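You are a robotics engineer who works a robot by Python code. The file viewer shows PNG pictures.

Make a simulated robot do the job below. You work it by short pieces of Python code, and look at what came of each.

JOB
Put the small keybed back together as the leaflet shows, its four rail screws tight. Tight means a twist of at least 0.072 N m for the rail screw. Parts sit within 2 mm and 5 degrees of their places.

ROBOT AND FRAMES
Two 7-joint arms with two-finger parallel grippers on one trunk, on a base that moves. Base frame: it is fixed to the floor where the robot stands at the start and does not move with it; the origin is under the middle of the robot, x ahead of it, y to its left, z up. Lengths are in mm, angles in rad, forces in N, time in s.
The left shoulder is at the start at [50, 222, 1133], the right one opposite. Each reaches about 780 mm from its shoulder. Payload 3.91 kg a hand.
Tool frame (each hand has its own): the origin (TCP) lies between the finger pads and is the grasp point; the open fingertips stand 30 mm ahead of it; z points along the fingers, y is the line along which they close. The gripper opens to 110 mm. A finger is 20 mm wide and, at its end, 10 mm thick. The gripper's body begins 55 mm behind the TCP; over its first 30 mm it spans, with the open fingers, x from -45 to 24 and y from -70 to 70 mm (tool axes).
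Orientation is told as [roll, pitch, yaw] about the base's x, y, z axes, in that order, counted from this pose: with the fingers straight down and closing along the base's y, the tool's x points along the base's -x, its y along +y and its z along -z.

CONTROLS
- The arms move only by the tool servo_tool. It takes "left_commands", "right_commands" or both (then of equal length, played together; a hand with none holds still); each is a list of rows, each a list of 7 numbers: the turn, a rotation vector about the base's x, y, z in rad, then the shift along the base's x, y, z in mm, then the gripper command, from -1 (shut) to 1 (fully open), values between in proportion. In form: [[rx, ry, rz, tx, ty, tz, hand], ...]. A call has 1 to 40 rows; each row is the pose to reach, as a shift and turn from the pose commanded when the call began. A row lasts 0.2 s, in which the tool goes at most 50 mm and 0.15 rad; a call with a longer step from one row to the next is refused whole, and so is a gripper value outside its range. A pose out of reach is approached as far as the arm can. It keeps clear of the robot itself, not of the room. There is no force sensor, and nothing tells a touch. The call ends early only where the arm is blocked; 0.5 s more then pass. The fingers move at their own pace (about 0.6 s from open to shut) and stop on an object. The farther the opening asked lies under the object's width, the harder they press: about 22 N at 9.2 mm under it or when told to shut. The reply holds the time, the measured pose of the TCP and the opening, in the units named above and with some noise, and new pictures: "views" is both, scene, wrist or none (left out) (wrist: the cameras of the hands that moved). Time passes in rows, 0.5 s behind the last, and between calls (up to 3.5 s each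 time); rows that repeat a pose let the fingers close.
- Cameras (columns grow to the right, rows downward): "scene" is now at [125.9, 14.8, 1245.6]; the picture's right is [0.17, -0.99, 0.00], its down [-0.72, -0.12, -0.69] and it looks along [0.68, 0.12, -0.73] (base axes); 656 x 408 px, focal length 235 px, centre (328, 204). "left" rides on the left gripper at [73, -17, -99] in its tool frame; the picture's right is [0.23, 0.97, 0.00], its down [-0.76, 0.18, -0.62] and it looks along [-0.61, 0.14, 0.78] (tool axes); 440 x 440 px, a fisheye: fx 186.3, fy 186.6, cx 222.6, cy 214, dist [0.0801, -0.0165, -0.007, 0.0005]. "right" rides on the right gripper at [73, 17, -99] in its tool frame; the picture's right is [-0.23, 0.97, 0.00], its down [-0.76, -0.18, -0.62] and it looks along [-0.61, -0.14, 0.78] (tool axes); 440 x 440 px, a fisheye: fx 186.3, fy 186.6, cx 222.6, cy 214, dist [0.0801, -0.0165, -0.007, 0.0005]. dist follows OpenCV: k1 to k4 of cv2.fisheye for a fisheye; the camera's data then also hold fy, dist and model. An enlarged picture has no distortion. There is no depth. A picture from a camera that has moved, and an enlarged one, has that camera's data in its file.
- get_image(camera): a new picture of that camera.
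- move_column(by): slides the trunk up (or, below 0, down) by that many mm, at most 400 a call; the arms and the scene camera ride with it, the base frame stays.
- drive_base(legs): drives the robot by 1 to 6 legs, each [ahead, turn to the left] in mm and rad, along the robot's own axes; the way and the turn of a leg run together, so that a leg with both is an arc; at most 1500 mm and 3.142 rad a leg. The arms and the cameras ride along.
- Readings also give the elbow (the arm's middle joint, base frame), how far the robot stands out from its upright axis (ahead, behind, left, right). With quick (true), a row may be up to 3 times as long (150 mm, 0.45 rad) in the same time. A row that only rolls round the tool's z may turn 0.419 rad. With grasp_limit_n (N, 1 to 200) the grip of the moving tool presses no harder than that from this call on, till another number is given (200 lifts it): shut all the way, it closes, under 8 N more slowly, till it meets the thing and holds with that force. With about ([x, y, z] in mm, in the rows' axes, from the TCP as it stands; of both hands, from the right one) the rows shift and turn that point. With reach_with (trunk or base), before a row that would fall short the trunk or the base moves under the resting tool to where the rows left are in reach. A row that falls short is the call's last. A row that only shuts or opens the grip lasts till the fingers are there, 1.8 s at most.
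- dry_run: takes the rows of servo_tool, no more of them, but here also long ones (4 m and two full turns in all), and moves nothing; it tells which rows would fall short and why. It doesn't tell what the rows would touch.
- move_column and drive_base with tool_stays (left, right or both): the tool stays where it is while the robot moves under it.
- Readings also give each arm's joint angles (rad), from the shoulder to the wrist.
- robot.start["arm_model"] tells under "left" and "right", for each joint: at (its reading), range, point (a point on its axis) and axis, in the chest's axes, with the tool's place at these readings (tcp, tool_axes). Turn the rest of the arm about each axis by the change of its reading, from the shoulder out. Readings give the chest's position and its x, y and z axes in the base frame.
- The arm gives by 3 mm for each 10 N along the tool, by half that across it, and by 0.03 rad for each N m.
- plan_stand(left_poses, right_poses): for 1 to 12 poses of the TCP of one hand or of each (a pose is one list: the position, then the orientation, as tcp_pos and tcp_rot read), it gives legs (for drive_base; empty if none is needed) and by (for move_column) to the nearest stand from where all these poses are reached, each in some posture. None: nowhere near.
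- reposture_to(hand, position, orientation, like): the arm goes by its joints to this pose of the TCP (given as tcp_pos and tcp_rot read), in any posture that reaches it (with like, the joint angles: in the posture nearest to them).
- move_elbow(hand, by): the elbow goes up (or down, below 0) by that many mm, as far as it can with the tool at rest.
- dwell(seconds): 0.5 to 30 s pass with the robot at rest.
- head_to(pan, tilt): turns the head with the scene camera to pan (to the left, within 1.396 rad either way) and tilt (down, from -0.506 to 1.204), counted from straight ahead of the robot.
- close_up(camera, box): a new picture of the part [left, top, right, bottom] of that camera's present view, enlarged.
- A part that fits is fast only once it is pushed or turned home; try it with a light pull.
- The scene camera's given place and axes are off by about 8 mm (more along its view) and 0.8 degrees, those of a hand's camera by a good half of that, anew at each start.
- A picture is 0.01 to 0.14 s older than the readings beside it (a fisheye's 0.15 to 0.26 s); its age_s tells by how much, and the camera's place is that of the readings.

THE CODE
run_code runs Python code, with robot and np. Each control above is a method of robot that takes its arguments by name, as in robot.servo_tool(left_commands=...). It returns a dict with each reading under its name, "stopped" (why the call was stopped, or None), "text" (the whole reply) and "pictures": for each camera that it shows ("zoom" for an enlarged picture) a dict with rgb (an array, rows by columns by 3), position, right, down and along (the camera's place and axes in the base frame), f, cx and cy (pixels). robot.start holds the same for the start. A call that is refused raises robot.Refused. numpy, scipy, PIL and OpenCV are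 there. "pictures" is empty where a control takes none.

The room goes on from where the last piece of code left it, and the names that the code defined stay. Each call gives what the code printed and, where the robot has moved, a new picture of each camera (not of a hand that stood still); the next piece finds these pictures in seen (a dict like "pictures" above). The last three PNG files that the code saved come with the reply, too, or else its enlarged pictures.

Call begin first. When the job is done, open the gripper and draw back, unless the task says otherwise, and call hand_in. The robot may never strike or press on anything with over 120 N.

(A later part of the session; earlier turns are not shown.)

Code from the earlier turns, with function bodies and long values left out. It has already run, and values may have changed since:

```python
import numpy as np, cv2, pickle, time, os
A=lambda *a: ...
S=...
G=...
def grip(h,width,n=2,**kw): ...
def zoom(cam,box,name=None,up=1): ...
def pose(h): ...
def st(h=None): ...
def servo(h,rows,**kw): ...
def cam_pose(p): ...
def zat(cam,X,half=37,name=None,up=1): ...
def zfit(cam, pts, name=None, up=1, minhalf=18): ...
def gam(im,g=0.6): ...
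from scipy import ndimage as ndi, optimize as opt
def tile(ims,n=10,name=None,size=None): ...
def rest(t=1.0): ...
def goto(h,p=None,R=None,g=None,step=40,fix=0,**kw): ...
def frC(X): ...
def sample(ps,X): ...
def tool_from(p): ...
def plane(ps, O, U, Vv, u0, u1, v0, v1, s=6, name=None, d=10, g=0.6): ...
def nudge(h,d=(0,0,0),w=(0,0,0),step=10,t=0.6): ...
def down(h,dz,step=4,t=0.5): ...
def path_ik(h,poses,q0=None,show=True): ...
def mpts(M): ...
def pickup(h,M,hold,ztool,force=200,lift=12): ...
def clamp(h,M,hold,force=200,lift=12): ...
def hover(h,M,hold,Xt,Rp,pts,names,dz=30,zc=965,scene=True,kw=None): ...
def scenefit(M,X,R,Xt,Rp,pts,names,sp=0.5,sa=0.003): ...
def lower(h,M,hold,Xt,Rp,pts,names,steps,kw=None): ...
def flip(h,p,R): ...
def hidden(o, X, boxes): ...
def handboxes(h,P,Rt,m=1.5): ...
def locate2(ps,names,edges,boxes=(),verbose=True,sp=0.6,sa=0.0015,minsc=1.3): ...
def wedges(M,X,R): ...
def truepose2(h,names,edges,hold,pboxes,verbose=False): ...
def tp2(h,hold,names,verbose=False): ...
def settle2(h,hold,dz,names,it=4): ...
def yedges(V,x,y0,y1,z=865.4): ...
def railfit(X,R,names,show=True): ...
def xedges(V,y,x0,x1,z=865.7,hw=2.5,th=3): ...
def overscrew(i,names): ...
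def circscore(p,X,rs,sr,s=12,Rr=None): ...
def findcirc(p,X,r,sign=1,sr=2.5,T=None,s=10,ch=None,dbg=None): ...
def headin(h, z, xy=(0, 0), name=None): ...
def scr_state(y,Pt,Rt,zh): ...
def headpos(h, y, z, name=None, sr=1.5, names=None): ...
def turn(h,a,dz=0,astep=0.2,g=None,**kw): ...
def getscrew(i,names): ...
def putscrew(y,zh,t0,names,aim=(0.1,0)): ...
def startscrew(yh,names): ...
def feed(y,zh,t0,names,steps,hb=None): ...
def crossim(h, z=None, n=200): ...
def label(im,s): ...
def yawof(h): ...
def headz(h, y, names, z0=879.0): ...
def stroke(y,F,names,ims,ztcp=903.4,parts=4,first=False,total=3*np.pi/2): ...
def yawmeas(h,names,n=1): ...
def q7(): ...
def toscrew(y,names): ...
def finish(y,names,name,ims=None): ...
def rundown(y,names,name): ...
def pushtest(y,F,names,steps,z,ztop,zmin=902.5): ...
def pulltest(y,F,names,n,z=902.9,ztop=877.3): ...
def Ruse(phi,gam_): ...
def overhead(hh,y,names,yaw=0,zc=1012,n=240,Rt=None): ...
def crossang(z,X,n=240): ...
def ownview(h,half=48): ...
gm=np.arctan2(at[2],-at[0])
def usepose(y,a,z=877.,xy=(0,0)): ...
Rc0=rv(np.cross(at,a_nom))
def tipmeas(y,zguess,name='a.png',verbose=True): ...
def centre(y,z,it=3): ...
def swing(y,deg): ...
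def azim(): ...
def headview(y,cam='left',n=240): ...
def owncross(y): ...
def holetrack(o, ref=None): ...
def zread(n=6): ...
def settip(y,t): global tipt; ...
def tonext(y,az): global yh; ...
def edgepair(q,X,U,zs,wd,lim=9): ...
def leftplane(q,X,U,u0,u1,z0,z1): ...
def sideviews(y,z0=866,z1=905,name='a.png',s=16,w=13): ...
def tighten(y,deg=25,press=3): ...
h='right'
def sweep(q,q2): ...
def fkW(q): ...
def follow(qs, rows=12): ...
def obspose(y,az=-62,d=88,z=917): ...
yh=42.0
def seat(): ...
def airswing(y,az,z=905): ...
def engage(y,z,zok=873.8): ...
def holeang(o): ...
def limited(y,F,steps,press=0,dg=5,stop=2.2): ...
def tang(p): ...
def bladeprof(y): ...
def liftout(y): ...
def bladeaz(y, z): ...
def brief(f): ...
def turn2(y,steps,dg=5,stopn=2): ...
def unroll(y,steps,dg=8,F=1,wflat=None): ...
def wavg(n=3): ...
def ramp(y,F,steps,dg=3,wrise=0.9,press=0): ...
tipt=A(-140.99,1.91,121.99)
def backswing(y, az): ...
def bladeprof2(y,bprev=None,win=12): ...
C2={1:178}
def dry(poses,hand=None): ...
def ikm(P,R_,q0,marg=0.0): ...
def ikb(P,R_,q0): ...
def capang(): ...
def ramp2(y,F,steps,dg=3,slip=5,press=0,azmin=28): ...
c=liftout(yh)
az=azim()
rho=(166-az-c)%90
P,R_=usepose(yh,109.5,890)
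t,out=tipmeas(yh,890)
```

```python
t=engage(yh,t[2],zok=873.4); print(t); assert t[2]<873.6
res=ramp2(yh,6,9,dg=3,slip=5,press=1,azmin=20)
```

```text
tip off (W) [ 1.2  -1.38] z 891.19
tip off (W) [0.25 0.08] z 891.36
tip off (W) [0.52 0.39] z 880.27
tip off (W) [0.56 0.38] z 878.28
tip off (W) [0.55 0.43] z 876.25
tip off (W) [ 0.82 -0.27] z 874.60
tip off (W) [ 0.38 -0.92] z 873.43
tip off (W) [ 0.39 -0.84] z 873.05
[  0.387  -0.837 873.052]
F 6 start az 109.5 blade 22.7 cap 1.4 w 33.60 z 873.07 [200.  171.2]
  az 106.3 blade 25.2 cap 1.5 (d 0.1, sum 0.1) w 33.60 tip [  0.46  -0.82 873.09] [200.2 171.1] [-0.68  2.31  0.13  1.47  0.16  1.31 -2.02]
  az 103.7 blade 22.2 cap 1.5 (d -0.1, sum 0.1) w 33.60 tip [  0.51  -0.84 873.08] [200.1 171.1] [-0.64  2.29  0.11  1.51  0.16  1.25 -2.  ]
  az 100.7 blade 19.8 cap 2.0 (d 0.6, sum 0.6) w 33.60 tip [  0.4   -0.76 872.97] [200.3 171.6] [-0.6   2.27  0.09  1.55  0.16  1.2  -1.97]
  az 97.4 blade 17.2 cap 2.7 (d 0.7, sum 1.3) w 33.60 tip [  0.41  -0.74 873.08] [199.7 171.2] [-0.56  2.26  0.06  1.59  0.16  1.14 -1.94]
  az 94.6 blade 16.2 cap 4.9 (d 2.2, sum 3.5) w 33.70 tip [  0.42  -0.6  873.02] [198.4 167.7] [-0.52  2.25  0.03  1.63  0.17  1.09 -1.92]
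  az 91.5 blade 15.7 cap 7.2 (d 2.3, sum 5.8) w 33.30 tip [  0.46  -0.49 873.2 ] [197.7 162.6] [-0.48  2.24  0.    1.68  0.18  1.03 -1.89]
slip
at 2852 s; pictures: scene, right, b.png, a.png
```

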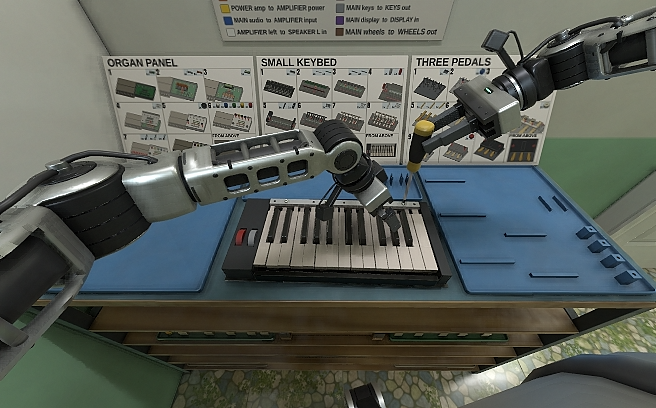

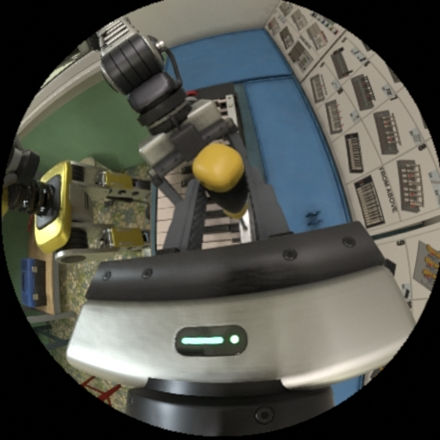

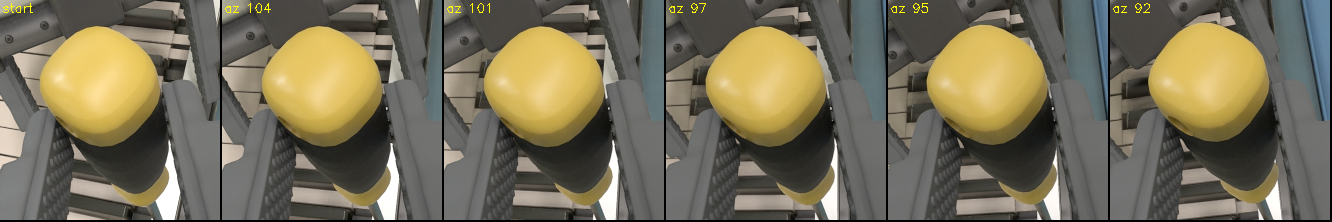

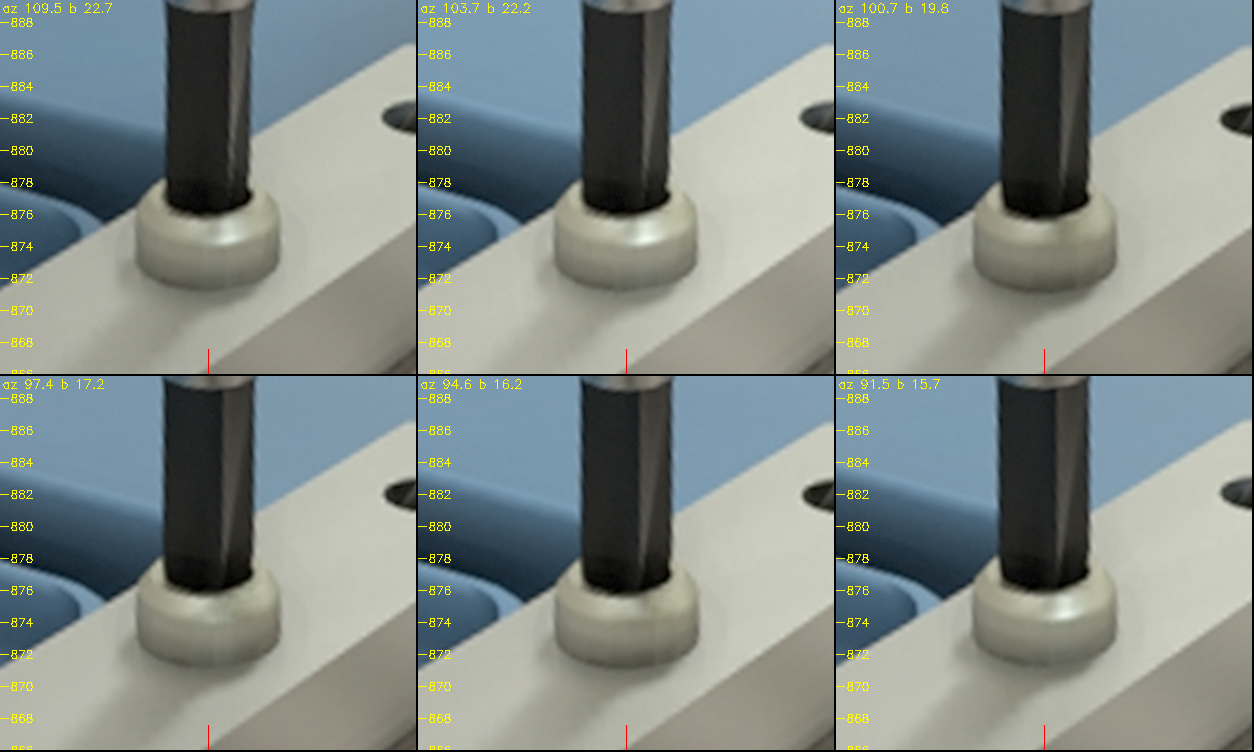

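```python
c=liftout(yh); az=azim(); rho=(166-az-c)%90; print('rho',rho,'cap',capang()[0])
Pl,Rl=pose('left'); print('left',Pl.round(1),'z',Rl[:,2].round(3),'y',Rl[:,1].round(3),'x',Rl[:,0].round(3), frC(A(0,yh,0)).round(1))
```

```text
cross 32 az 91.6 width 33.1
rho 42.41605638750089 cap 6.824457756287685
left [459.7 -86.1 918.3] z [ 0.241 -0.44  -0.865] y [0.88  0.476 0.003] x [-0.41   0.762 -0.502] [ 501.4 -164.8    0. ]
at 2859 s; pictures: scene, right, b.png
```

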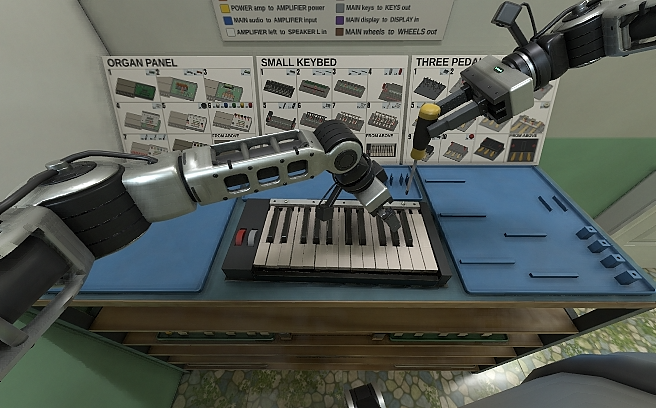

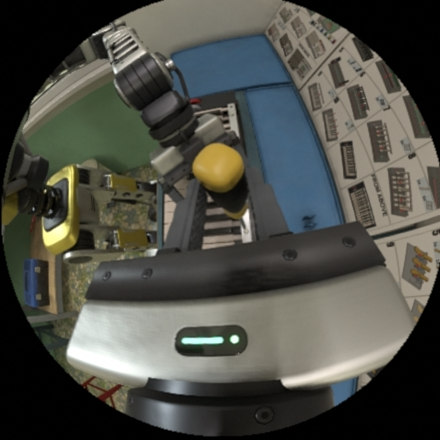

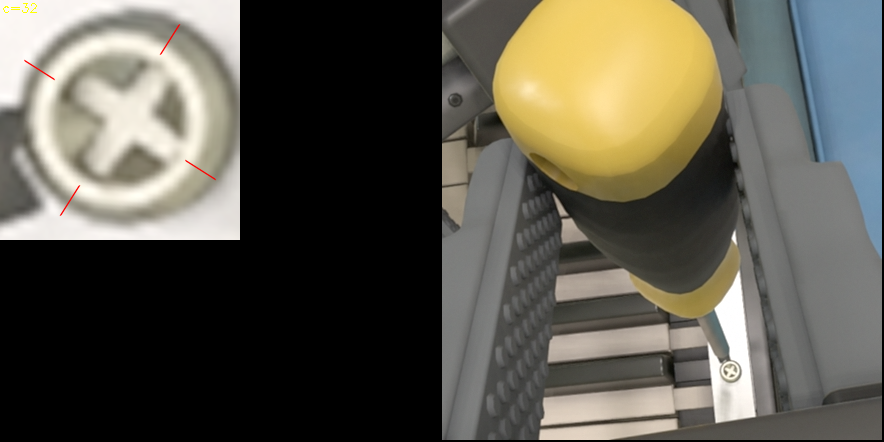

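```python
C2[3]=122
tonext(-42.0,62.0); print(azim())
t,out=tipmeas(yh,890); assert abs(t[2]-890)<2.5 and np.hypot(t[0],t[1])<6
settip(yh,t)
t=engage(yh,t[2]); print(t); st(h)
def holdpose(y,d=10,z=945,tau=60,a=-62):
    a=np.radians(a); tau=np.radians(tau); zz=A(np.sin(tau)*np.cos(a),np.sin(tau)*np.sin(a),-np.cos(tau)); yy=A(-np.sin(a),np.cos(a),0)
    return frC(A(0,y,z))-d*A(np.cos(a),np.sin(a),0), np.array([np.cross(yy,zz),yy,zz]).T
dry([holdpose(yh,88,945,30),holdpose(yh,88),holdpose(yh,10),holdpose(137.85,88),holdpose(137.85,10)],'left');
path_ik('left',[holdpose(yh,88,945,30),holdpose(yh,88),holdpose(yh,10),holdpose(137.85,88),holdpose(137.85,10)]);
```

```text
right [ 492.3  -83.7 1073.8] [ 0.006  0.943 -2.055] w 33.1 q [-0.35  2.37  0.11  2.13  0.45  0.22 -1.63] elb [ 244. -381. 1348.]
61.83240801588001
tip off (W) [-1.03 -2.31] z 890.93
tip in tool [-138.38    3.64  120.57]
tip off (W) [-1.07 -2.26] z 890.93
tip off (W) [ 0.46 -0.53] z 890.64
tip off (W) [ 0.72 -0.5 ] z 880.10
tip off (W) [-0.18 -0.5 ] z 880.93
tip off (W) [-0.14 -0.38] z 878.84
tip off (W) [-0.44 -0.19] z 876.32
tip off (W) [ 0.03 -0.13] z 874.68
tip off (W) [ 7.19 -1.38] z 868.35
[  7.185  -1.375 868.354]
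right [ 494.9  -83.  1056.8] [ 0.013  0.947 -2.05 ] w 33.1 q [-0.42  2.32  0.15  2.13  0.43  0.17 -1.66] elb [ 252. -387. 1333.]
every row is in reach
[463.   9. 945.] [ 1.41  0.21 -1.51  1.55  1.41 -1.07  0.  ] err 0.0 elb [ 267.  338. 1106.]
[463.   9. 945.] [ 1.15  0.42 -1.42  1.72  1.3  -0.55 -0.13] err 0.0006 elb [ 218.  389. 1040.]
[500. -60. 945.] [ 1.18  0.16 -1.43  1.45  1.29 -0.55 -0.13] err 0.0002 elb [ 255.  320. 1040.]
[470. 188. 945.] [ 1.03  0.79 -1.18  1.65  1.92 -0.75 -0.86] err 0.001 elb [ 136.  466. 1043.]
[507. 120. 945.] [ 1.11  0.57 -1.26  1.53  1.8  -0.69 -0.72] err 0.0001 elb [ 188.  424. 1040.]
at 2876 s; pictures: scene, right, left, a.png
```

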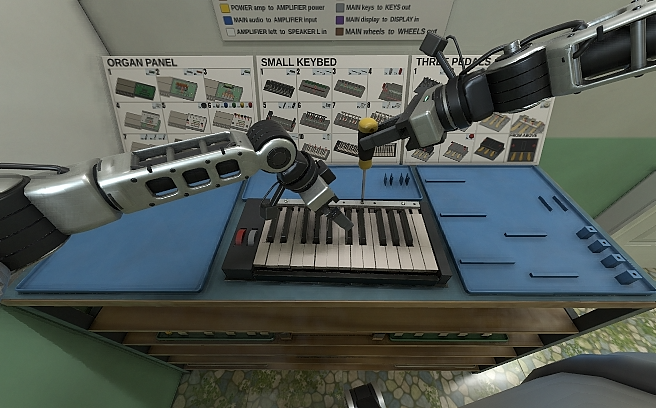

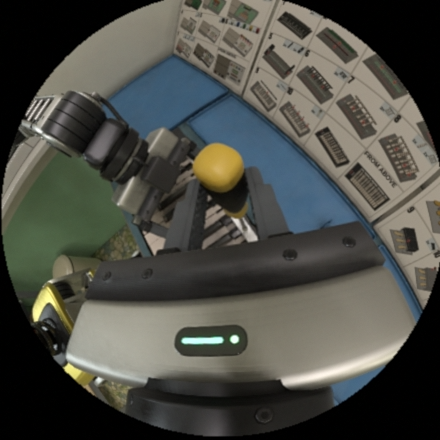

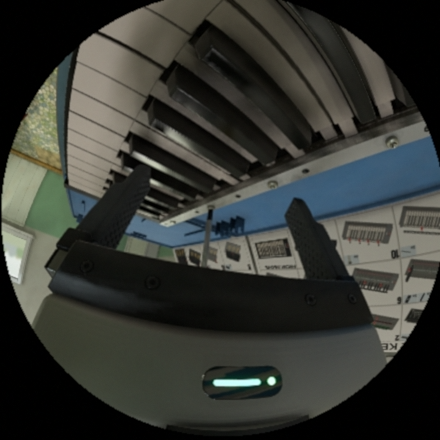

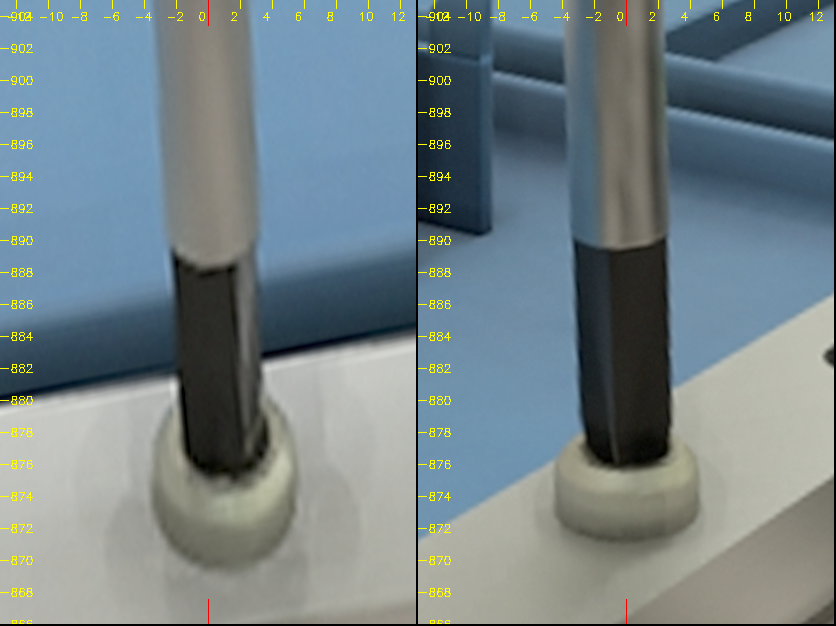

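```python
grip(h,0,4,grasp_limit_n=3); rest(0.8); down(h,1,step=1); t,out=tipmeas(yh,874)
brief(sideviews); brief(edgepair)
P,R_=holdpose(yh,88,945,30); goto('left',P,R_,step=10)
P,R_=holdpose(yh,88); goto('left',P,R_,step=10,astep=0.08); rest(0.8); st('left')
```

```text
tip off (W) [ 7.19 -1.38] z 867.95
sideviews (y, z0=866, z1=905, name='a.png', s=16, w=13) 
 frC + NULL A + NULL 0 y, z0 z1 + 2 / call3 call1 ->X; build_list ->out; build_list ->pics; 
 ('scene', 'left') get_iter extended_a for_iter ->cam; 
 zfit + NULL cam, w unary_nega 0.7 * w 0.7 * build_tupl get_iter a b c build_list get_iter for_iter ->a, w; unary_nega 0.7 * w 0.7 * build_tupl get_iter get_iter for_iter ->b, z0; X 2 binary_sub - z1, X 2 binary_sub - build_tupl get_iter get_iter for_iter ->c, X; A + NULL a, b c call3 + list_appen jump_backw:to L4 end_for jump_backw:to L3 end_for jump_backw:to L2 end_for ->c; ->b; ->a; 18 ('minhalf',) call3 ->q; 
 X cam_pose + NULL q call1 0 binary_sub - ->d; A + NULL d 1 binary_sub d 0 binary_sub unary_nega 0 call3 ->U, U; np linalg norm + NULL|self U call1 /= ->U; 
 cam 'scene' bool(==) pop_jump_i 
 cover + NULL cam RH get_iter k build_list get_iter for_iter ->k; LM k binary_sub 'X' binary_sub list_appen jump_backw:to L8 end_for ->k; 37 ('half',) call3 ->ps; locate + NULL ps RH 1.5 False 0.8 0.002 ('minsc', 'verbose', 'sp', 'sa') call6 ps 0 binary_sub 'corr' binary_sub q 'corr' ->; jump_forwa 
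 fuse + NULL q build_list call1 
 'ltpl' S contains_o pop_jump_i 
 cv2 matchTemplate + NULL|self leftplane + NULL q, X U -10 10 866 879.5 call7 S 'ltpl' binary_sub cv2 TM_CCOEFF_NORMED call3 ->r; np unravel_index + NULL|self r argmax + NULL|self call0 r shape call2 unpack_seq ->i; ->j; r max + NULL|self call0 S 'lsc' ->; 
 q 'corr' binary_sub np r_ j 64 - unary_nega 16 / U * A + NULL 0 0 i 64 - 16 / call3 + 0 0 0 build_tupl binary_sub + q 'corr' ->; 
 pics append + NULL|self q call1 plane + NULL q build_list A + NULL X 0 binary_sub X 1 binary_sub 0 call3 U A + NULL 0 0 1 call3 w unary_nega w, z0 z1, s None 2 0.7 call12 ->im; 
 cv2 line + NULL|self im int + NULL w, s * call1 0 build_tupl int + NULL w, s * call1 25 build_tupl (255, 0, 0) 1 call5 cv2 line + NULL|self im int + NULL w, s * call1 im shape 0 binary_sub 25 - build_tupl int + NULL w, s * call1 im shape 0 binary_sub build_tupl (255, 0, 0) 1 call5 out append + NULL|self im call1 
 U S 'U' cam + ->; np arctan2 + NULL|self d 2 binary_sub unary_nega np hypot + NULL|self d 0 binary_sub d 1 binary_sub call2 call2 S 'el' cam + ->; extended_a jump_backw:to L1 
 end_for 
 name to_bool pop_jump_i tile + NULL out 2 name call3 
 out, pics build_tupl return_val ->c; ->b; ->a; reraise ->k; reraise 

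edgepair (q, X, U, zs, wd, lim=9) 
 make_cell make_cell 
 np arange + NULL|self lim unary_nega lim 0.05 call3 ->u; np sqrt + NULL|self sample + NULL q, X u None None None build_slic None build_tupl binary_sub U * + zs None None build_slic None None build_tupl binary_sub A + NULL 0 0 1 call3 * + call2 astype + NULL|self float call1 4 + call1 mean + NULL|self 0 call1 ->pr; 
 np sqrt + NULL|self np abs + NULL|self ndi gaussian_filter1d + NULL|self pr None None build_slic 2 build_tupl binary_sub pr None None build_slic 0 build_tupl binary_sub - 3 1 ('order',) call3 call1 2 * np abs + NULL|self ndi gaussian_filter1d + NULL|self pr mean + NULL|self 1 call1 3 1 ('order',) call3 call1 + call1 ->g; int + NULL wd 20 * call1 ->w0; 
 max + NULL g u build_tupl <code object <genexpr> at 0x7fc4e251cff0, file "<string>", line 5> make_funct set_functi range + NULL w0 5 - w0 6 + call2 get_iter call0 call1 ->b; u b 1 binary_sub binary_sub b 2 binary_sub 0.025 * + return_val 

left [463.6   8.6 944.1] [-0.003 -1.045 -1.084] w 109.7 q [ 1.14  0.42 -1.42  1.71  1.31 -0.56 -0.14] elb [ 216.  387. 1039.]
at 2883 s; pictures: scene, left, a.png
```

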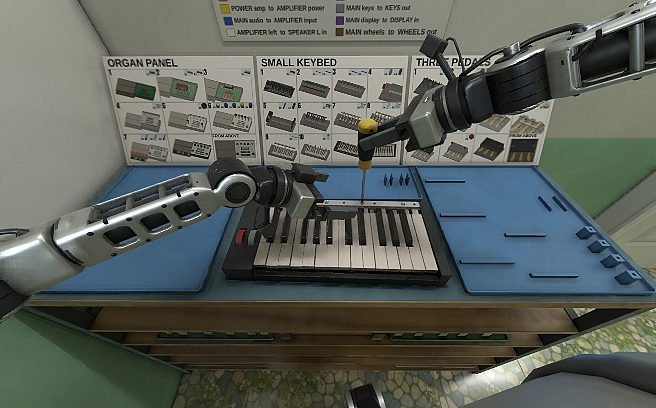

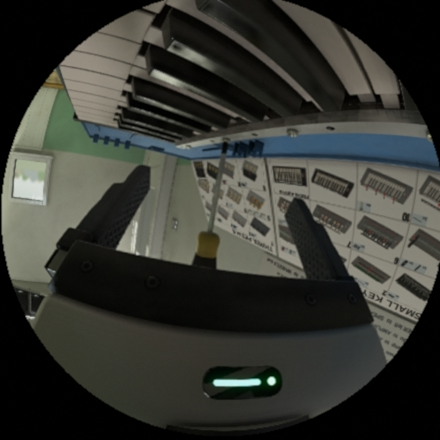

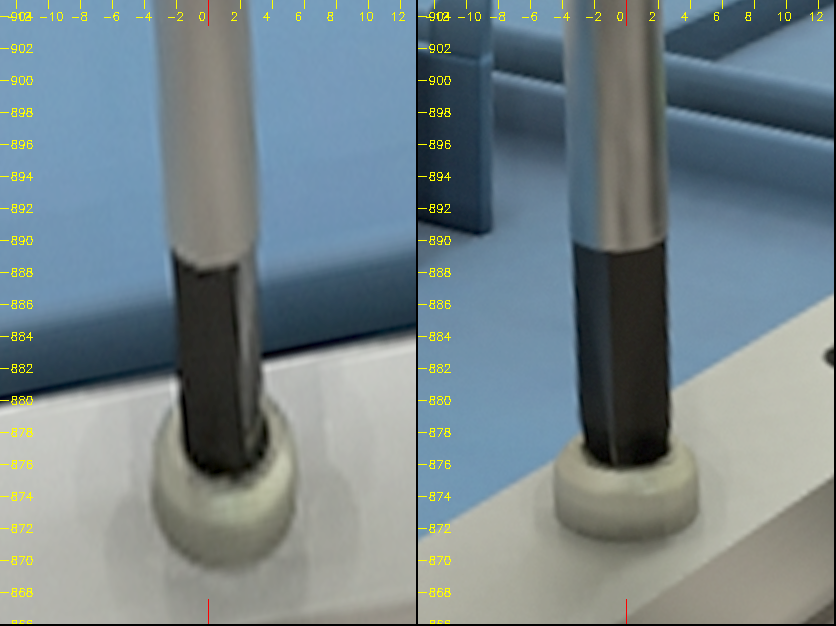

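```python
def shaftviews(y,name='a.png'):
    X=frC(A(0,y,0)); out=[]; res=[]
    for cam in ('scene','left'):
        q=zfit(cam,[X+A(a,b,c) for a in(-14,14) for b in(-14,14) for c in(866,1000)],minhalf=18)
        d=X+A(0,0,930)-cam_pose(q)[0]; U=A(d[1],-d[0],0); U/=np.linalg.norm(U)
        zs=[897,915,935,955,970]; us=[edgepair(q,X,U,np.linspace(z-4,z+4,17),6.1,lim=11) for z in zs]
        k=np.polyfit(zs,us,1); res.append((U,k)); print(cam,U.round(2),np.round(us,2),'slope %.4f'%k[0])
        im=plane([q],X,U,A(0,0,1),-20,20,866,1000,5,None,10,0.7); out.append(im)
    tile(out,2,name)
    Mx=np.array([r[0][:2] for r in res]); tilt=np.linalg.solve(Mx,[r[1][0] for r in res]); print('tilt (x,y per z)',tilt.round(4),'deg %.2f'%np.degrees(np.linalg.norm(tilt)))
    return tilt
tl=shaftviews(yh)
```

```text
scene [-0.2  -0.98  0.  ] [-0.7  -1.6  -2.57 -3.57 -4.22] slope -0.0486
left [-0.84 -0.54  0.  ] [ 0.93  0.45 -0.12 -0.72 -1.07] slope -0.0279
tilt (x,y per z) [0.002 0.049] deg 2.82
at 2883 s; pictures: a.png
```

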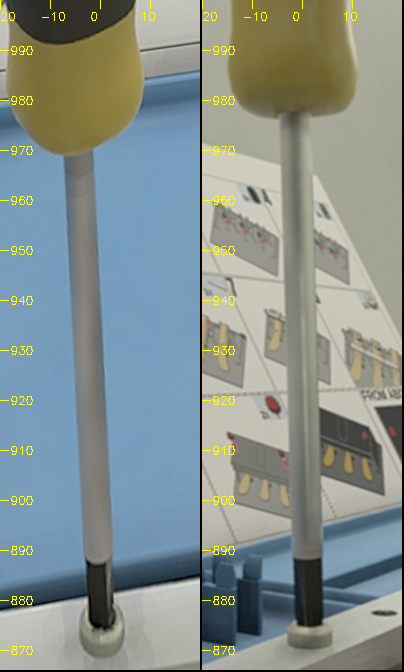

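```python
def upright(y,tl):
    X=frC(A(0,y,874)); w=A(tl[1],-tl[0],0); n=4
    servo(h,[list(w*(i+1)/n)+[0,0,0,G[h]] for i in range(n)],about=X-pose(h)[0]); rest(0.8)
upright(yh,tl); tl=shaftviews(yh,'b.png'); st(h)
grip('left',40,3)
P,R_=holdpose(yh,8); goto('left',P,R_,step=8); rest(0.8); st('left')
def leftoff(y):
    X=frC(A(0,y,0)); q=zfit('left',[X+A(a,b,c) for a in(-12,12) for b in(-12,12) for c in(900,950)],minhalf=18)
    Pt,Rt=tool_from(q); U=Rt[:,1]*A(1,1,0); U/=np.linalg.norm(U)
    X0=X-U*((X+A(0,0,Pt[2])-Pt)@Rt[:,1])      # on the fingers' mid-plane
    zs=[900,912,924,936]; us=[edgepair(q,X0,U,np.linspace(z-4,z+4,17),6.1,lim=11) for z in zs]
    im=plane([q],X0,U,A(0,0,1),-25,25,866,970,6,None,10,0.7); cv2.line(im,(150,0),(150,im.shape[0]),(255,0,0),1); tile([im],1,'a.png')
    print('shaft off mid-plane',np.round(us,2)); return np.polyval(np.polyfit(zs,us,1),940),U
u,U=leftoff(yh)
```

```text
scene [-0.2  -0.98  0.  ] [0.45 0.5  0.58 0.65 0.7 ] slope 0.0035
left [-0.84 -0.54  0.  ] [ 1.7   1.8  -4.2   1.93  2.03] slope 0.0031
tilt (x,y per z) [-0.002 -0.003] deg 0.21
right [ 492.1  -90.8 1056.7] [-0.032  0.997 -2.089] w 33.6 q [-0.41  2.23  0.13  2.13  0.4   0.18 -1.69] elb [ 245. -410. 1312.]
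left [500.5 -61.7 943.6] [ 0.    -1.047 -1.085] w 39.4 q [ 1.18  0.15 -1.43  1.44  1.3  -0.55 -0.14] elb [ 258.  318. 1038.]
shaft off mid-plane [-0.3  -3.87 -0.35 -0.37]
at 2889 s; pictures: scene, right, left, b.png, a.png
```

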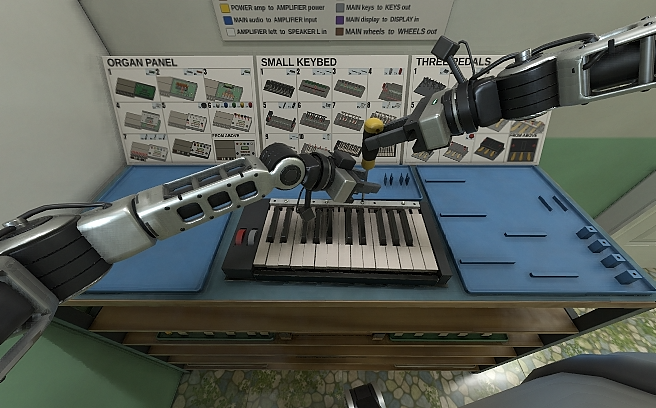

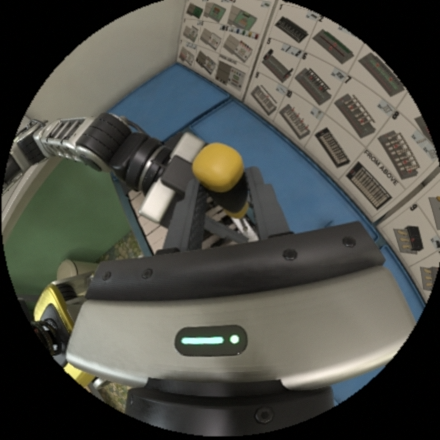

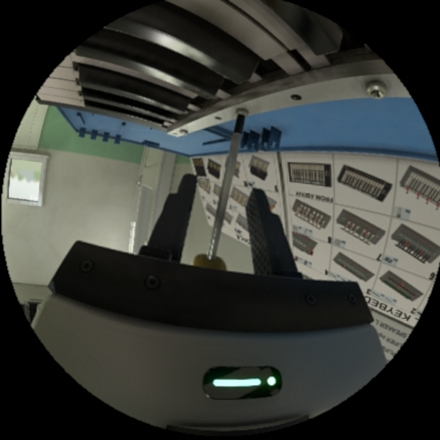

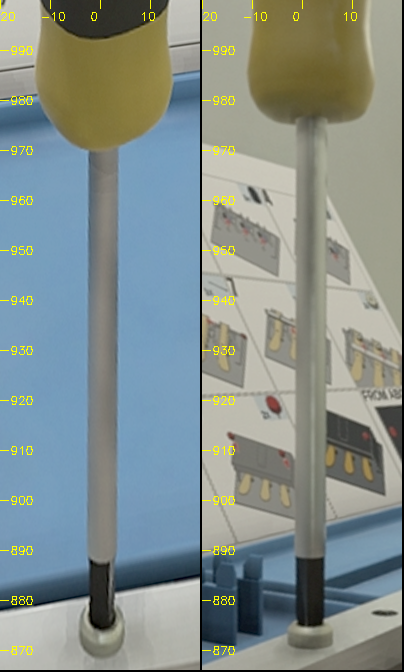

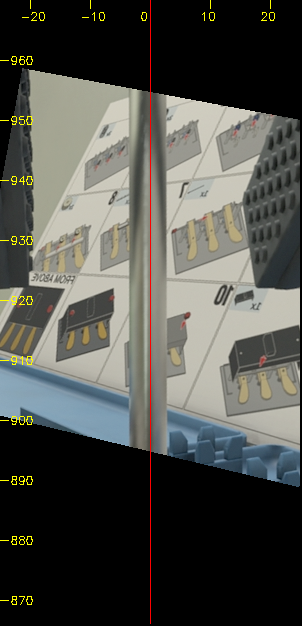

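```python
grip('left',12,3); grip('left',0,6,grasp_limit_n=12); rest(1.0); print(S['left_width'], S['right_width'])
z1=zat('scene',frC(A(0,yh,960)),half=45); z2=zat('left',frC(A(0,yh,920)),half=55)
tile([gam(z1['rgb'],0.8),gam(z2['rgb'],0.7)],2,'a.png')
```

```text
5.4 33.6
at 2893 s; pictures: scene, left, a.png
```

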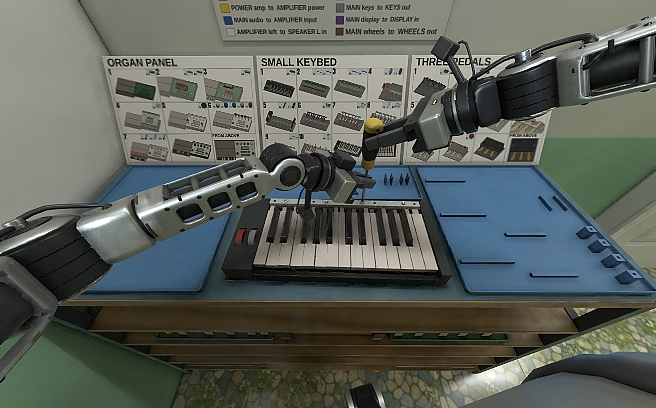

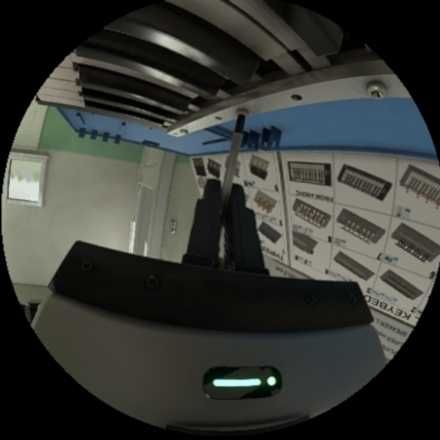

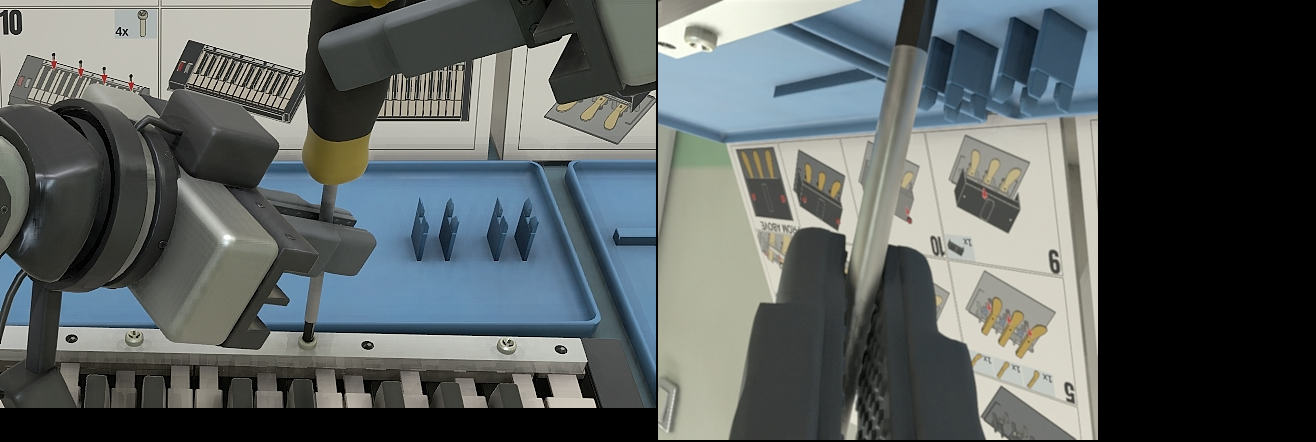

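```python
def gripose(y,az,d=11,L=185,ztip=873.6):
    a=np.radians(az); R_=Ruse(a,gm); return frC(A(0,y,ztip+L))-d*A(np.cos(a),np.sin(a),0),R_
def regrip(y,az,d=11,L=185,F=6):
    global Rc0,tipt
    assert S['left_width']<7 and S['left_width']>3
    grip(h,50,4); a0=azim(); n=int(np.ceil(abs(az-a0)/10))
    P,R_=gripose(y,a0,max(d,14),L); goto(h,P,R_,step=3,astep=0.04)
    for a in np.linspace(a0,az,n+1)[1:]:
        P,R_=gripose(y,a,d,L); goto(h,P,R_,step=4,astep=0.06); assert abs(azim()-a)<3,(a,azim())
    rest(0.6); goto(h,P,R_,step=4); rest(0.6); st(h)
    Rc0=np.eye(3); tipt=R_.T@(frC(A(0,y,873.6))-P)
    o=ownview(h); return gam(o['rgb'],0.8)
a0=azim(); print(a0)
im=regrip(yh,a0+18); z1=zat('scene',frC(A(0,yh,1030)),half=45); tile([im,gam(z1['rgb'],0.8)],2,'a.png')
```

```text
62.64331485956045
right [ 502.9  -79.8 1058.4] [ 0.002  0.954 -1.725] w 49.4 q [-0.56  2.36  0.2   1.88  0.34  0.6  -1.76] elb [ 277. -371. 1322.]
at 2899 s; pictures: scene, right, a.png
```

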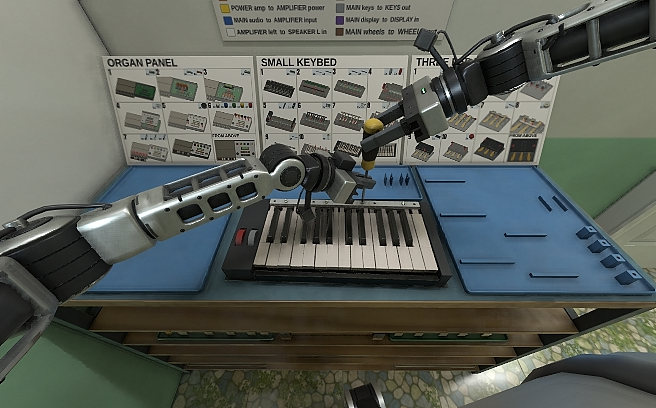

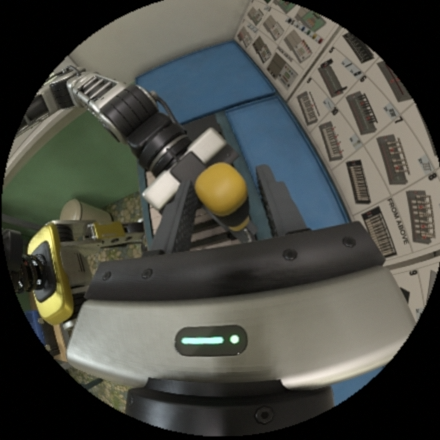

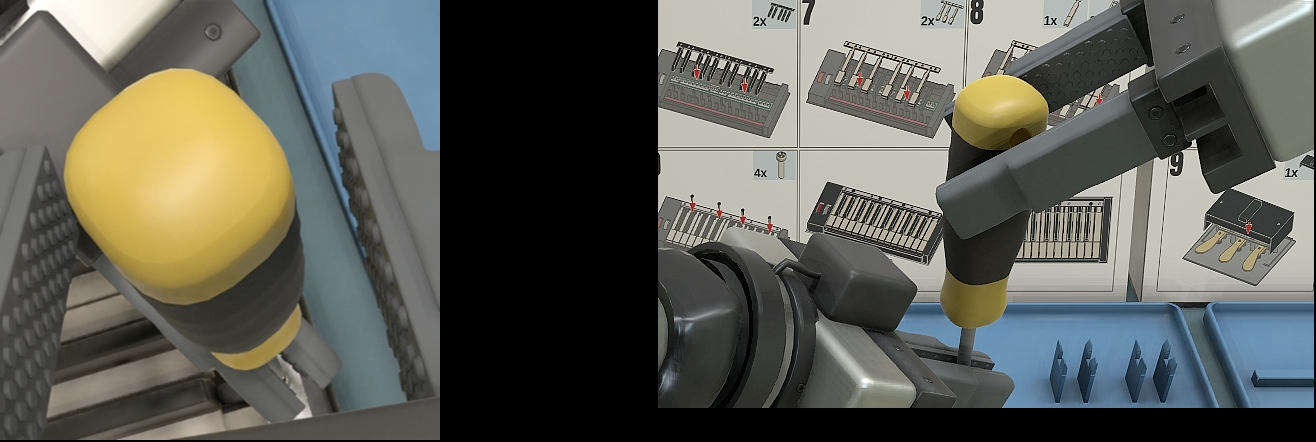

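```python
def handback(y,F=6):
    grip(h,38,3); grip(h,0,6,grasp_limit_n=F); rest(1.0); print('right w',S['right_width']); assert 28<S['right_width']<35
    grip('left',40,4)
    P,R_=holdpose(y,88); goto('left',P,R_,step=8); grip('left',110,3)
    P,R_=holdpose(y,88,945,30); goto('left',P,R_,step=10,astep=0.08)
    P,R_=obspose(y); goto('left',P,R_,step=8); rest(0.8)
handback(yh); st(h)
def tipz(y):
    out,pics=sideviews(y,866,905,None); q=pics[1]; X=frC(A(0,y,0)); U=S['Uleft']
    z=np.arange(884,896,0.05); pz=np.sqrt(sample(q,X+np.linspace(-1.2,1.2,15)[None,:,None]*U+z[:,None,None]*A(0,0,1)).astype(float)+4).mean((1,2))
    return z[np.argmax(ndi.gaussian_filter1d(pz,3,order=1))]-15.35,out
tz,out=tipz(yh); print(tz); tile(out,2,'a.png')
```

```text
right w 33.1
right [ 503.1  -79.6 1058.6] [ 0.001  0.952 -1.726] w 33.1 q [-0.56  2.36  0.2   1.88  0.34  0.6  -1.76] elb [ 280. -375. 1320.]
873.4499999999956
at 2912 s; pictures: scene, right, left, a.png
```

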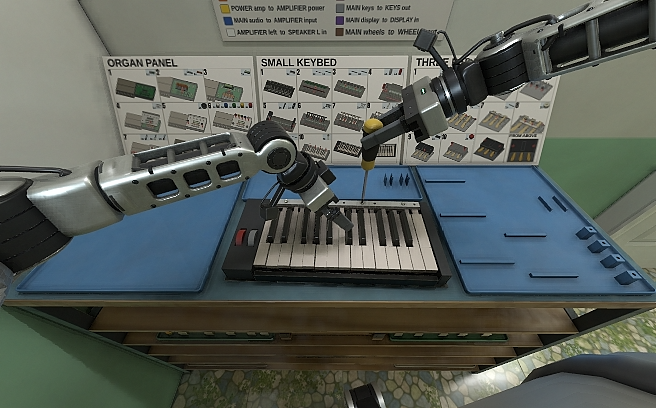

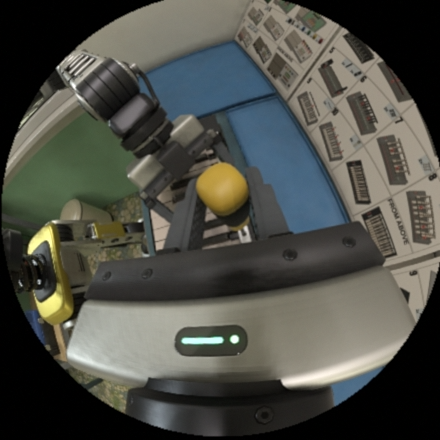

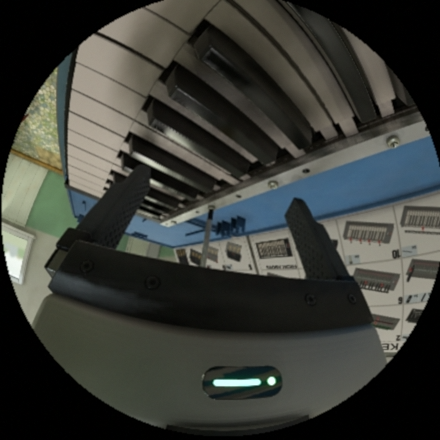

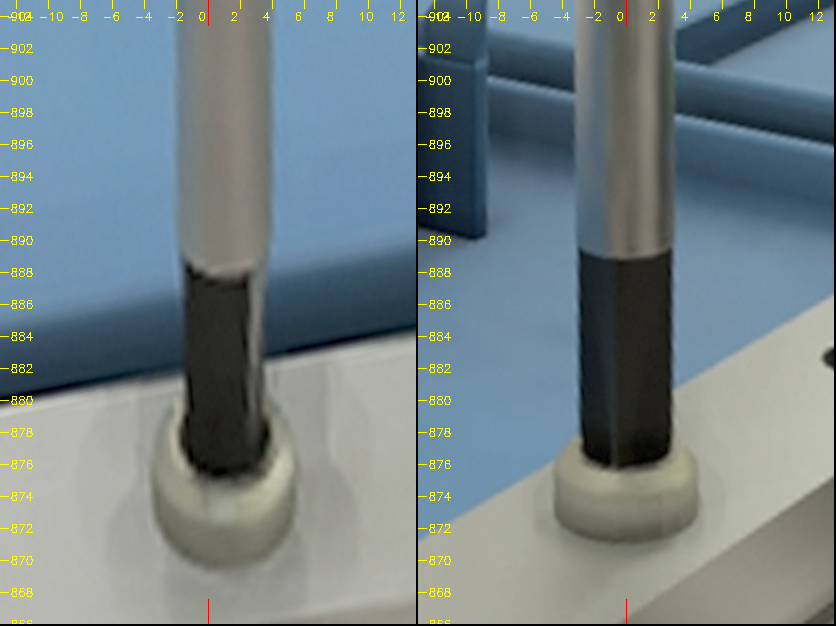

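```python
def capang():
    b=S['ownbox']; cu=(b[0]+b[2])/2; cv_=(b[1]+b[3])/2
    o=zoom(h,[cu-52,cv_-56,cu+42,cv_+38]); im=o['rgb'].astype(float)
    yel=((im[...,0]-im[...,2])>0.42*im[...,0])&(im[...,0]>45)
    lb,n=ndi.label(ndi.binary_opening(yel,iterations=2)); m=lb==1+np.argmax(ndi.sum(yel,lb,range(1,n+1))); m=ndi.binary_fill_holes(m)
    yy,xx=np.nonzero(m); z=(xx-xx.mean())+1j*(yy-yy.mean())
    Cv=np.cov(np.vstack([z.real,z.imag])); w_,V=np.linalg.eigh(Cv); Wm=V@np.diag(w_**-0.5)@V.T; p=Wm@np.vstack([z.real,z.imag]); z=p[0]+1j*p[1]
    return (-np.degrees(np.angle((z**4).sum()))/4)%90, gam(o['rgb'],0.8)[::2,::2].copy(), (xx.mean(),yy.mean())
def ramp2(y,F,steps,dg=3,slip=5,press=0,azmin=28):
    grip(h,0,4,grasp_limit_n=F); rest(0.8)
    if press: down(h,press,step=1)
    w0=wavg(1); b0,im=bladeprof2(y); c0,ci,cc=capang(); z0,_=tipz(y); ap=azim()
    print('F',F,'start az %.1f blade %.1f cap %.1f w %.2f z %.2f'%(ap,b0,c0,w0,z0),np.round(cc,1))
    own=[label(ci,'start')]; ims=[label(im,'az %.1f b %.1f'%(ap,b0))]; res='end'; tot=0
    for k in range(steps):
        swing(y,dg); w=S[h+'_width']; b,im=bladeprof2(y); c1,ci,cc=capang(); z,_=tipz(y); a=azim()
        dc=(c1-c0+45)%90-45; c0=c1; tot+=dc
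        print('  az %.1f blade %.1f cap %.1f (d %.1f, sum %.1f) w %.2f z %.2f'%(a,b,c1,dc,tot,w,z),np.round(cc,1),np.round(S[h+'_joint angles'],2))
        own.append(label(ci,'az %.0f'%a)); ims.append(label(im,'az %.1f b %.1f'%(a,b)))
        if z>z0+0.6 and z>873.9: res='climb'; break
        if abs(tot)>slip: res='slip'; break
        if abs(ap-a)<0.6*abs(dg): res='short'; break
        if a-dg<azmin-1 and dg>0: res='range'; break
        ap=a
    tile(own[:1]+own[1:][-5:],6,'b.png'); tile(ims[:1]+ims[1:][-5:],3,'a.png'); print(res); return res
res=ramp2(yh,6,12,dg=3,slip=6,press=1)
```

```text
F 6 start az 81.1 blade -12.2 cap 86.3 w 33.10 z 873.50 [207.7 225.4]
  az 77.9 blade -15.5 cap 86.7 (d 0.4, sum 0.4) w 33.10 z 873.50 [207.7 225.4] [-0.54  2.35  0.19  1.92  0.35  0.53 -1.75]
  az 75.1 blade -17.5 cap 87.0 (d 0.3, sum 0.7) w 33.10 z 873.50 [207.7 225.6] [-0.52  2.35  0.18  1.95  0.37  0.47 -1.73]
  az 72.1 blade -20.7 cap 86.4 (d -0.5, sum 0.2) w 33.00 z 873.45 [207.3 225.6] [-0.5   2.34  0.18  1.99  0.38  0.4  -1.71]
  az 68.9 blade -23.4 cap 86.4 (d -0.1, sum 0.1) w 33.00 z 873.45 [207.2 225.4] [-0.48  2.33  0.18  2.03  0.4   0.32 -1.7 ]
  az 66.1 blade -26.1 cap 86.2 (d -0.2, sum -0.0) w 32.80 z 873.50 [206.6 225.3] [-0.47  2.33  0.18  2.06  0.42  0.27 -1.68]
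  az 62.9 blade -28.8 cap 86.3 (d 0.1, sum 0.1) w 33.10 z 873.50 [207.  225.9] [-0.46  2.33  0.18  2.09  0.43  0.2  -1.66]
  az 59.9 blade -31.7 cap 86.3 (d -0.1, sum -0.0) w 33.10 z 873.45 [207.2 225.5] [-0.45  2.32  0.18  2.13  0.45  0.12 -1.65]
  az 56.9 blade -34.4 cap 86.2 (d -0.0, sum -0.0) w 33.10 z 873.45 [207.  225.8] [-0.44  2.32  0.19  2.15  0.47  0.05 -1.63]
  az 53.9 blade -26.3 cap 86.6 (d 0.4, sum 0.4) w 33.10 z 873.45 [207.2 225.5] [-0.44  2.31  0.21  2.18  0.48 -0.02 -1.61]
  az 50.8 blade -22.2 cap 86.8 (d 0.1, sum 0.5) w 33.10 z 873.45 [207.  225.7] [-0.44  2.31  0.23  2.21  0.5  -0.1  -1.59]
  az 48.3 blade -24.7 cap 87.4 (d 0.6, sum 1.1) w 33.20 z 873.50 [206.9 226.4] [-0.44  2.31  0.24  2.23  0.52 -0.16 -1.56]
  az 44.9 blade -24.7 cap 87.5 (d 0.1, sum 1.2) w 33.20 z 873.45 [207.1 225.8] [-0.45  2.31  0.27  2.26  0.52 -0.24 -1.53]
end
at 2930 s; pictures: scene, right, b.png, a.png
```

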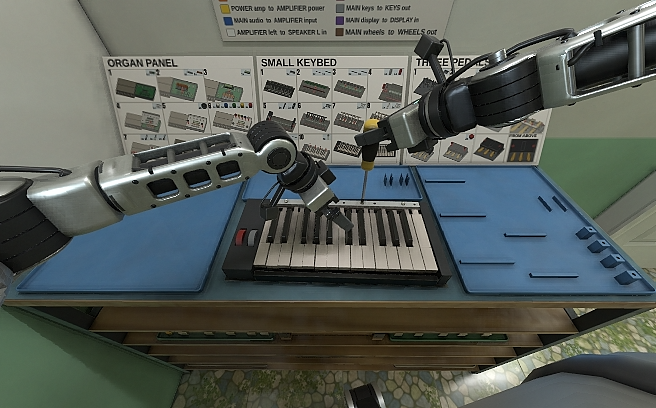

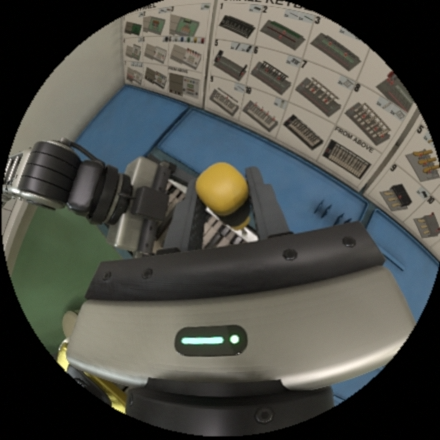

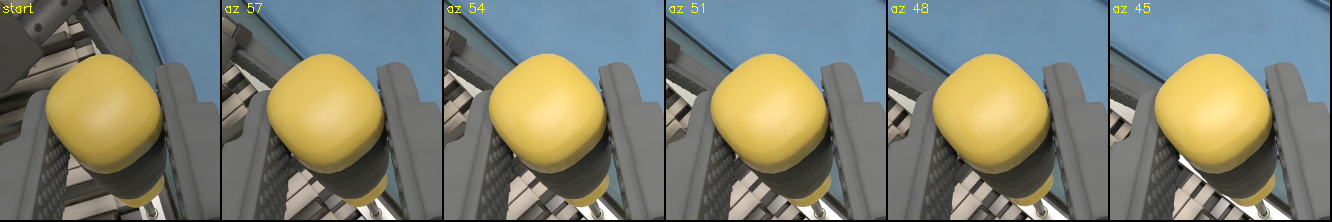

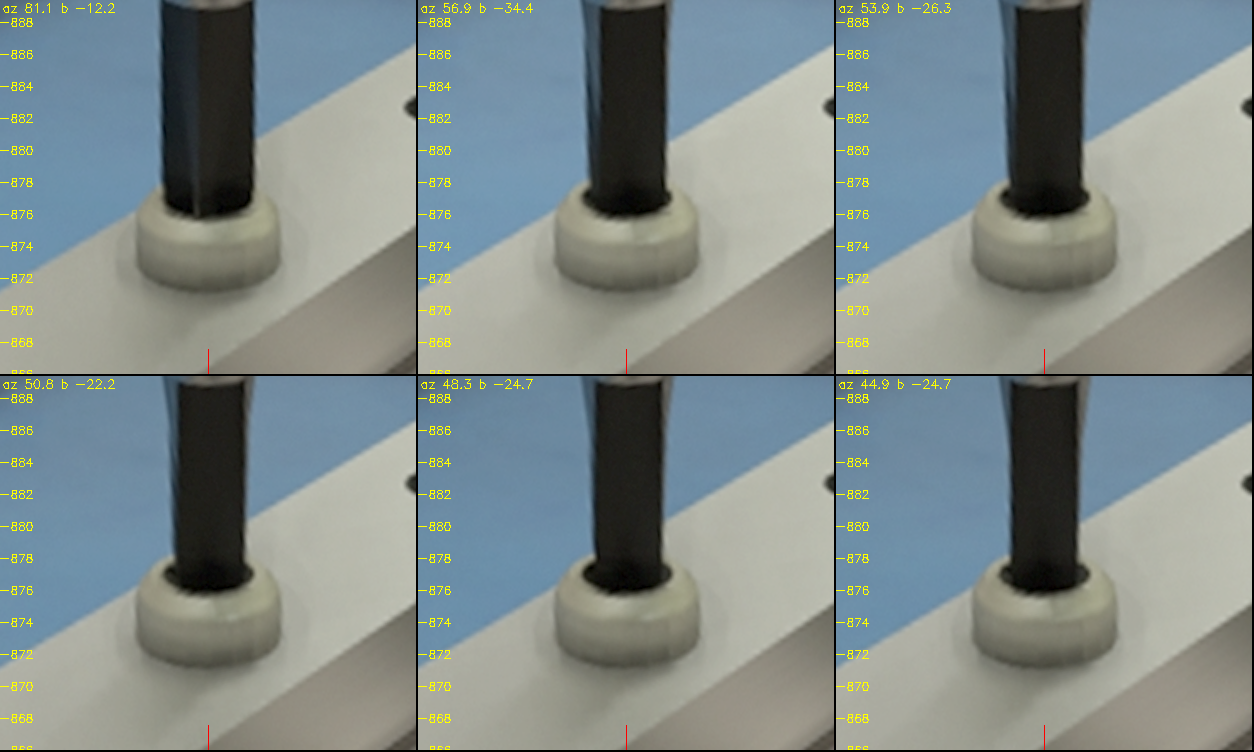

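```python
for F in (2,3,4):
    res=ramp2(yh,F,2,dg=2.5,slip=2.5,azmin=25)
    if res!='slip': break
```

```text
F 2 start az 45.0 blade -24.2 cap 87.4 w 33.40 z 873.45 [207.  225.7]
  az 42.6 blade -27.9 cap 88.7 (d 1.3, sum 1.3) w 33.60 z 873.40 [206.1 224.4] [-0.46  2.3   0.3   2.28  0.58 -0.31 -1.55]
  az 40.1 blade -28.1 cap 0.3 (d 1.5, sum 2.9) w 33.70 z 873.45 [206.6 224. ] [-0.48  2.29  0.33  2.29  0.57 -0.38 -1.52]
slip
F 3 start az 40.1 blade 26.7 cap 0.1 w 33.70 z 873.45 [206.6 224. ]
  az 37.4 blade 22.7 cap 1.3 (d 1.2, sum 1.2) w 33.70 z 873.45 [206.  224.6] [-0.49  2.31  0.35  2.3   0.59 -0.43 -1.49]
  az 35.3 blade -25.4 cap 2.7 (d 1.3, sum 2.5) w 33.20 z 873.40 [206.1 225.4] [-0.5   2.31  0.38  2.32  0.59 -0.49 -1.46]
slip
F 4 start az 35.0 blade -27.0 cap 2.7 w 33.20 z 873.40 [206.1 225.5]
  az 32.6 blade -27.2 cap 4.1 (d 1.4, sum 1.4) w 33.20 z 873.45 [206.5 225.2] [-0.52  2.33  0.4   2.33  0.6  -0.56 -1.42]
  az 30.1 blade -27.7 cap 5.1 (d 1.1, sum 2.5) w 33.20 z 873.40 [206.7 224.7] [-0.53  2.34  0.42  2.34  0.6  -0.61 -1.38]
end
at 2945 s; pictures: scene, right, b.png, a.png
```

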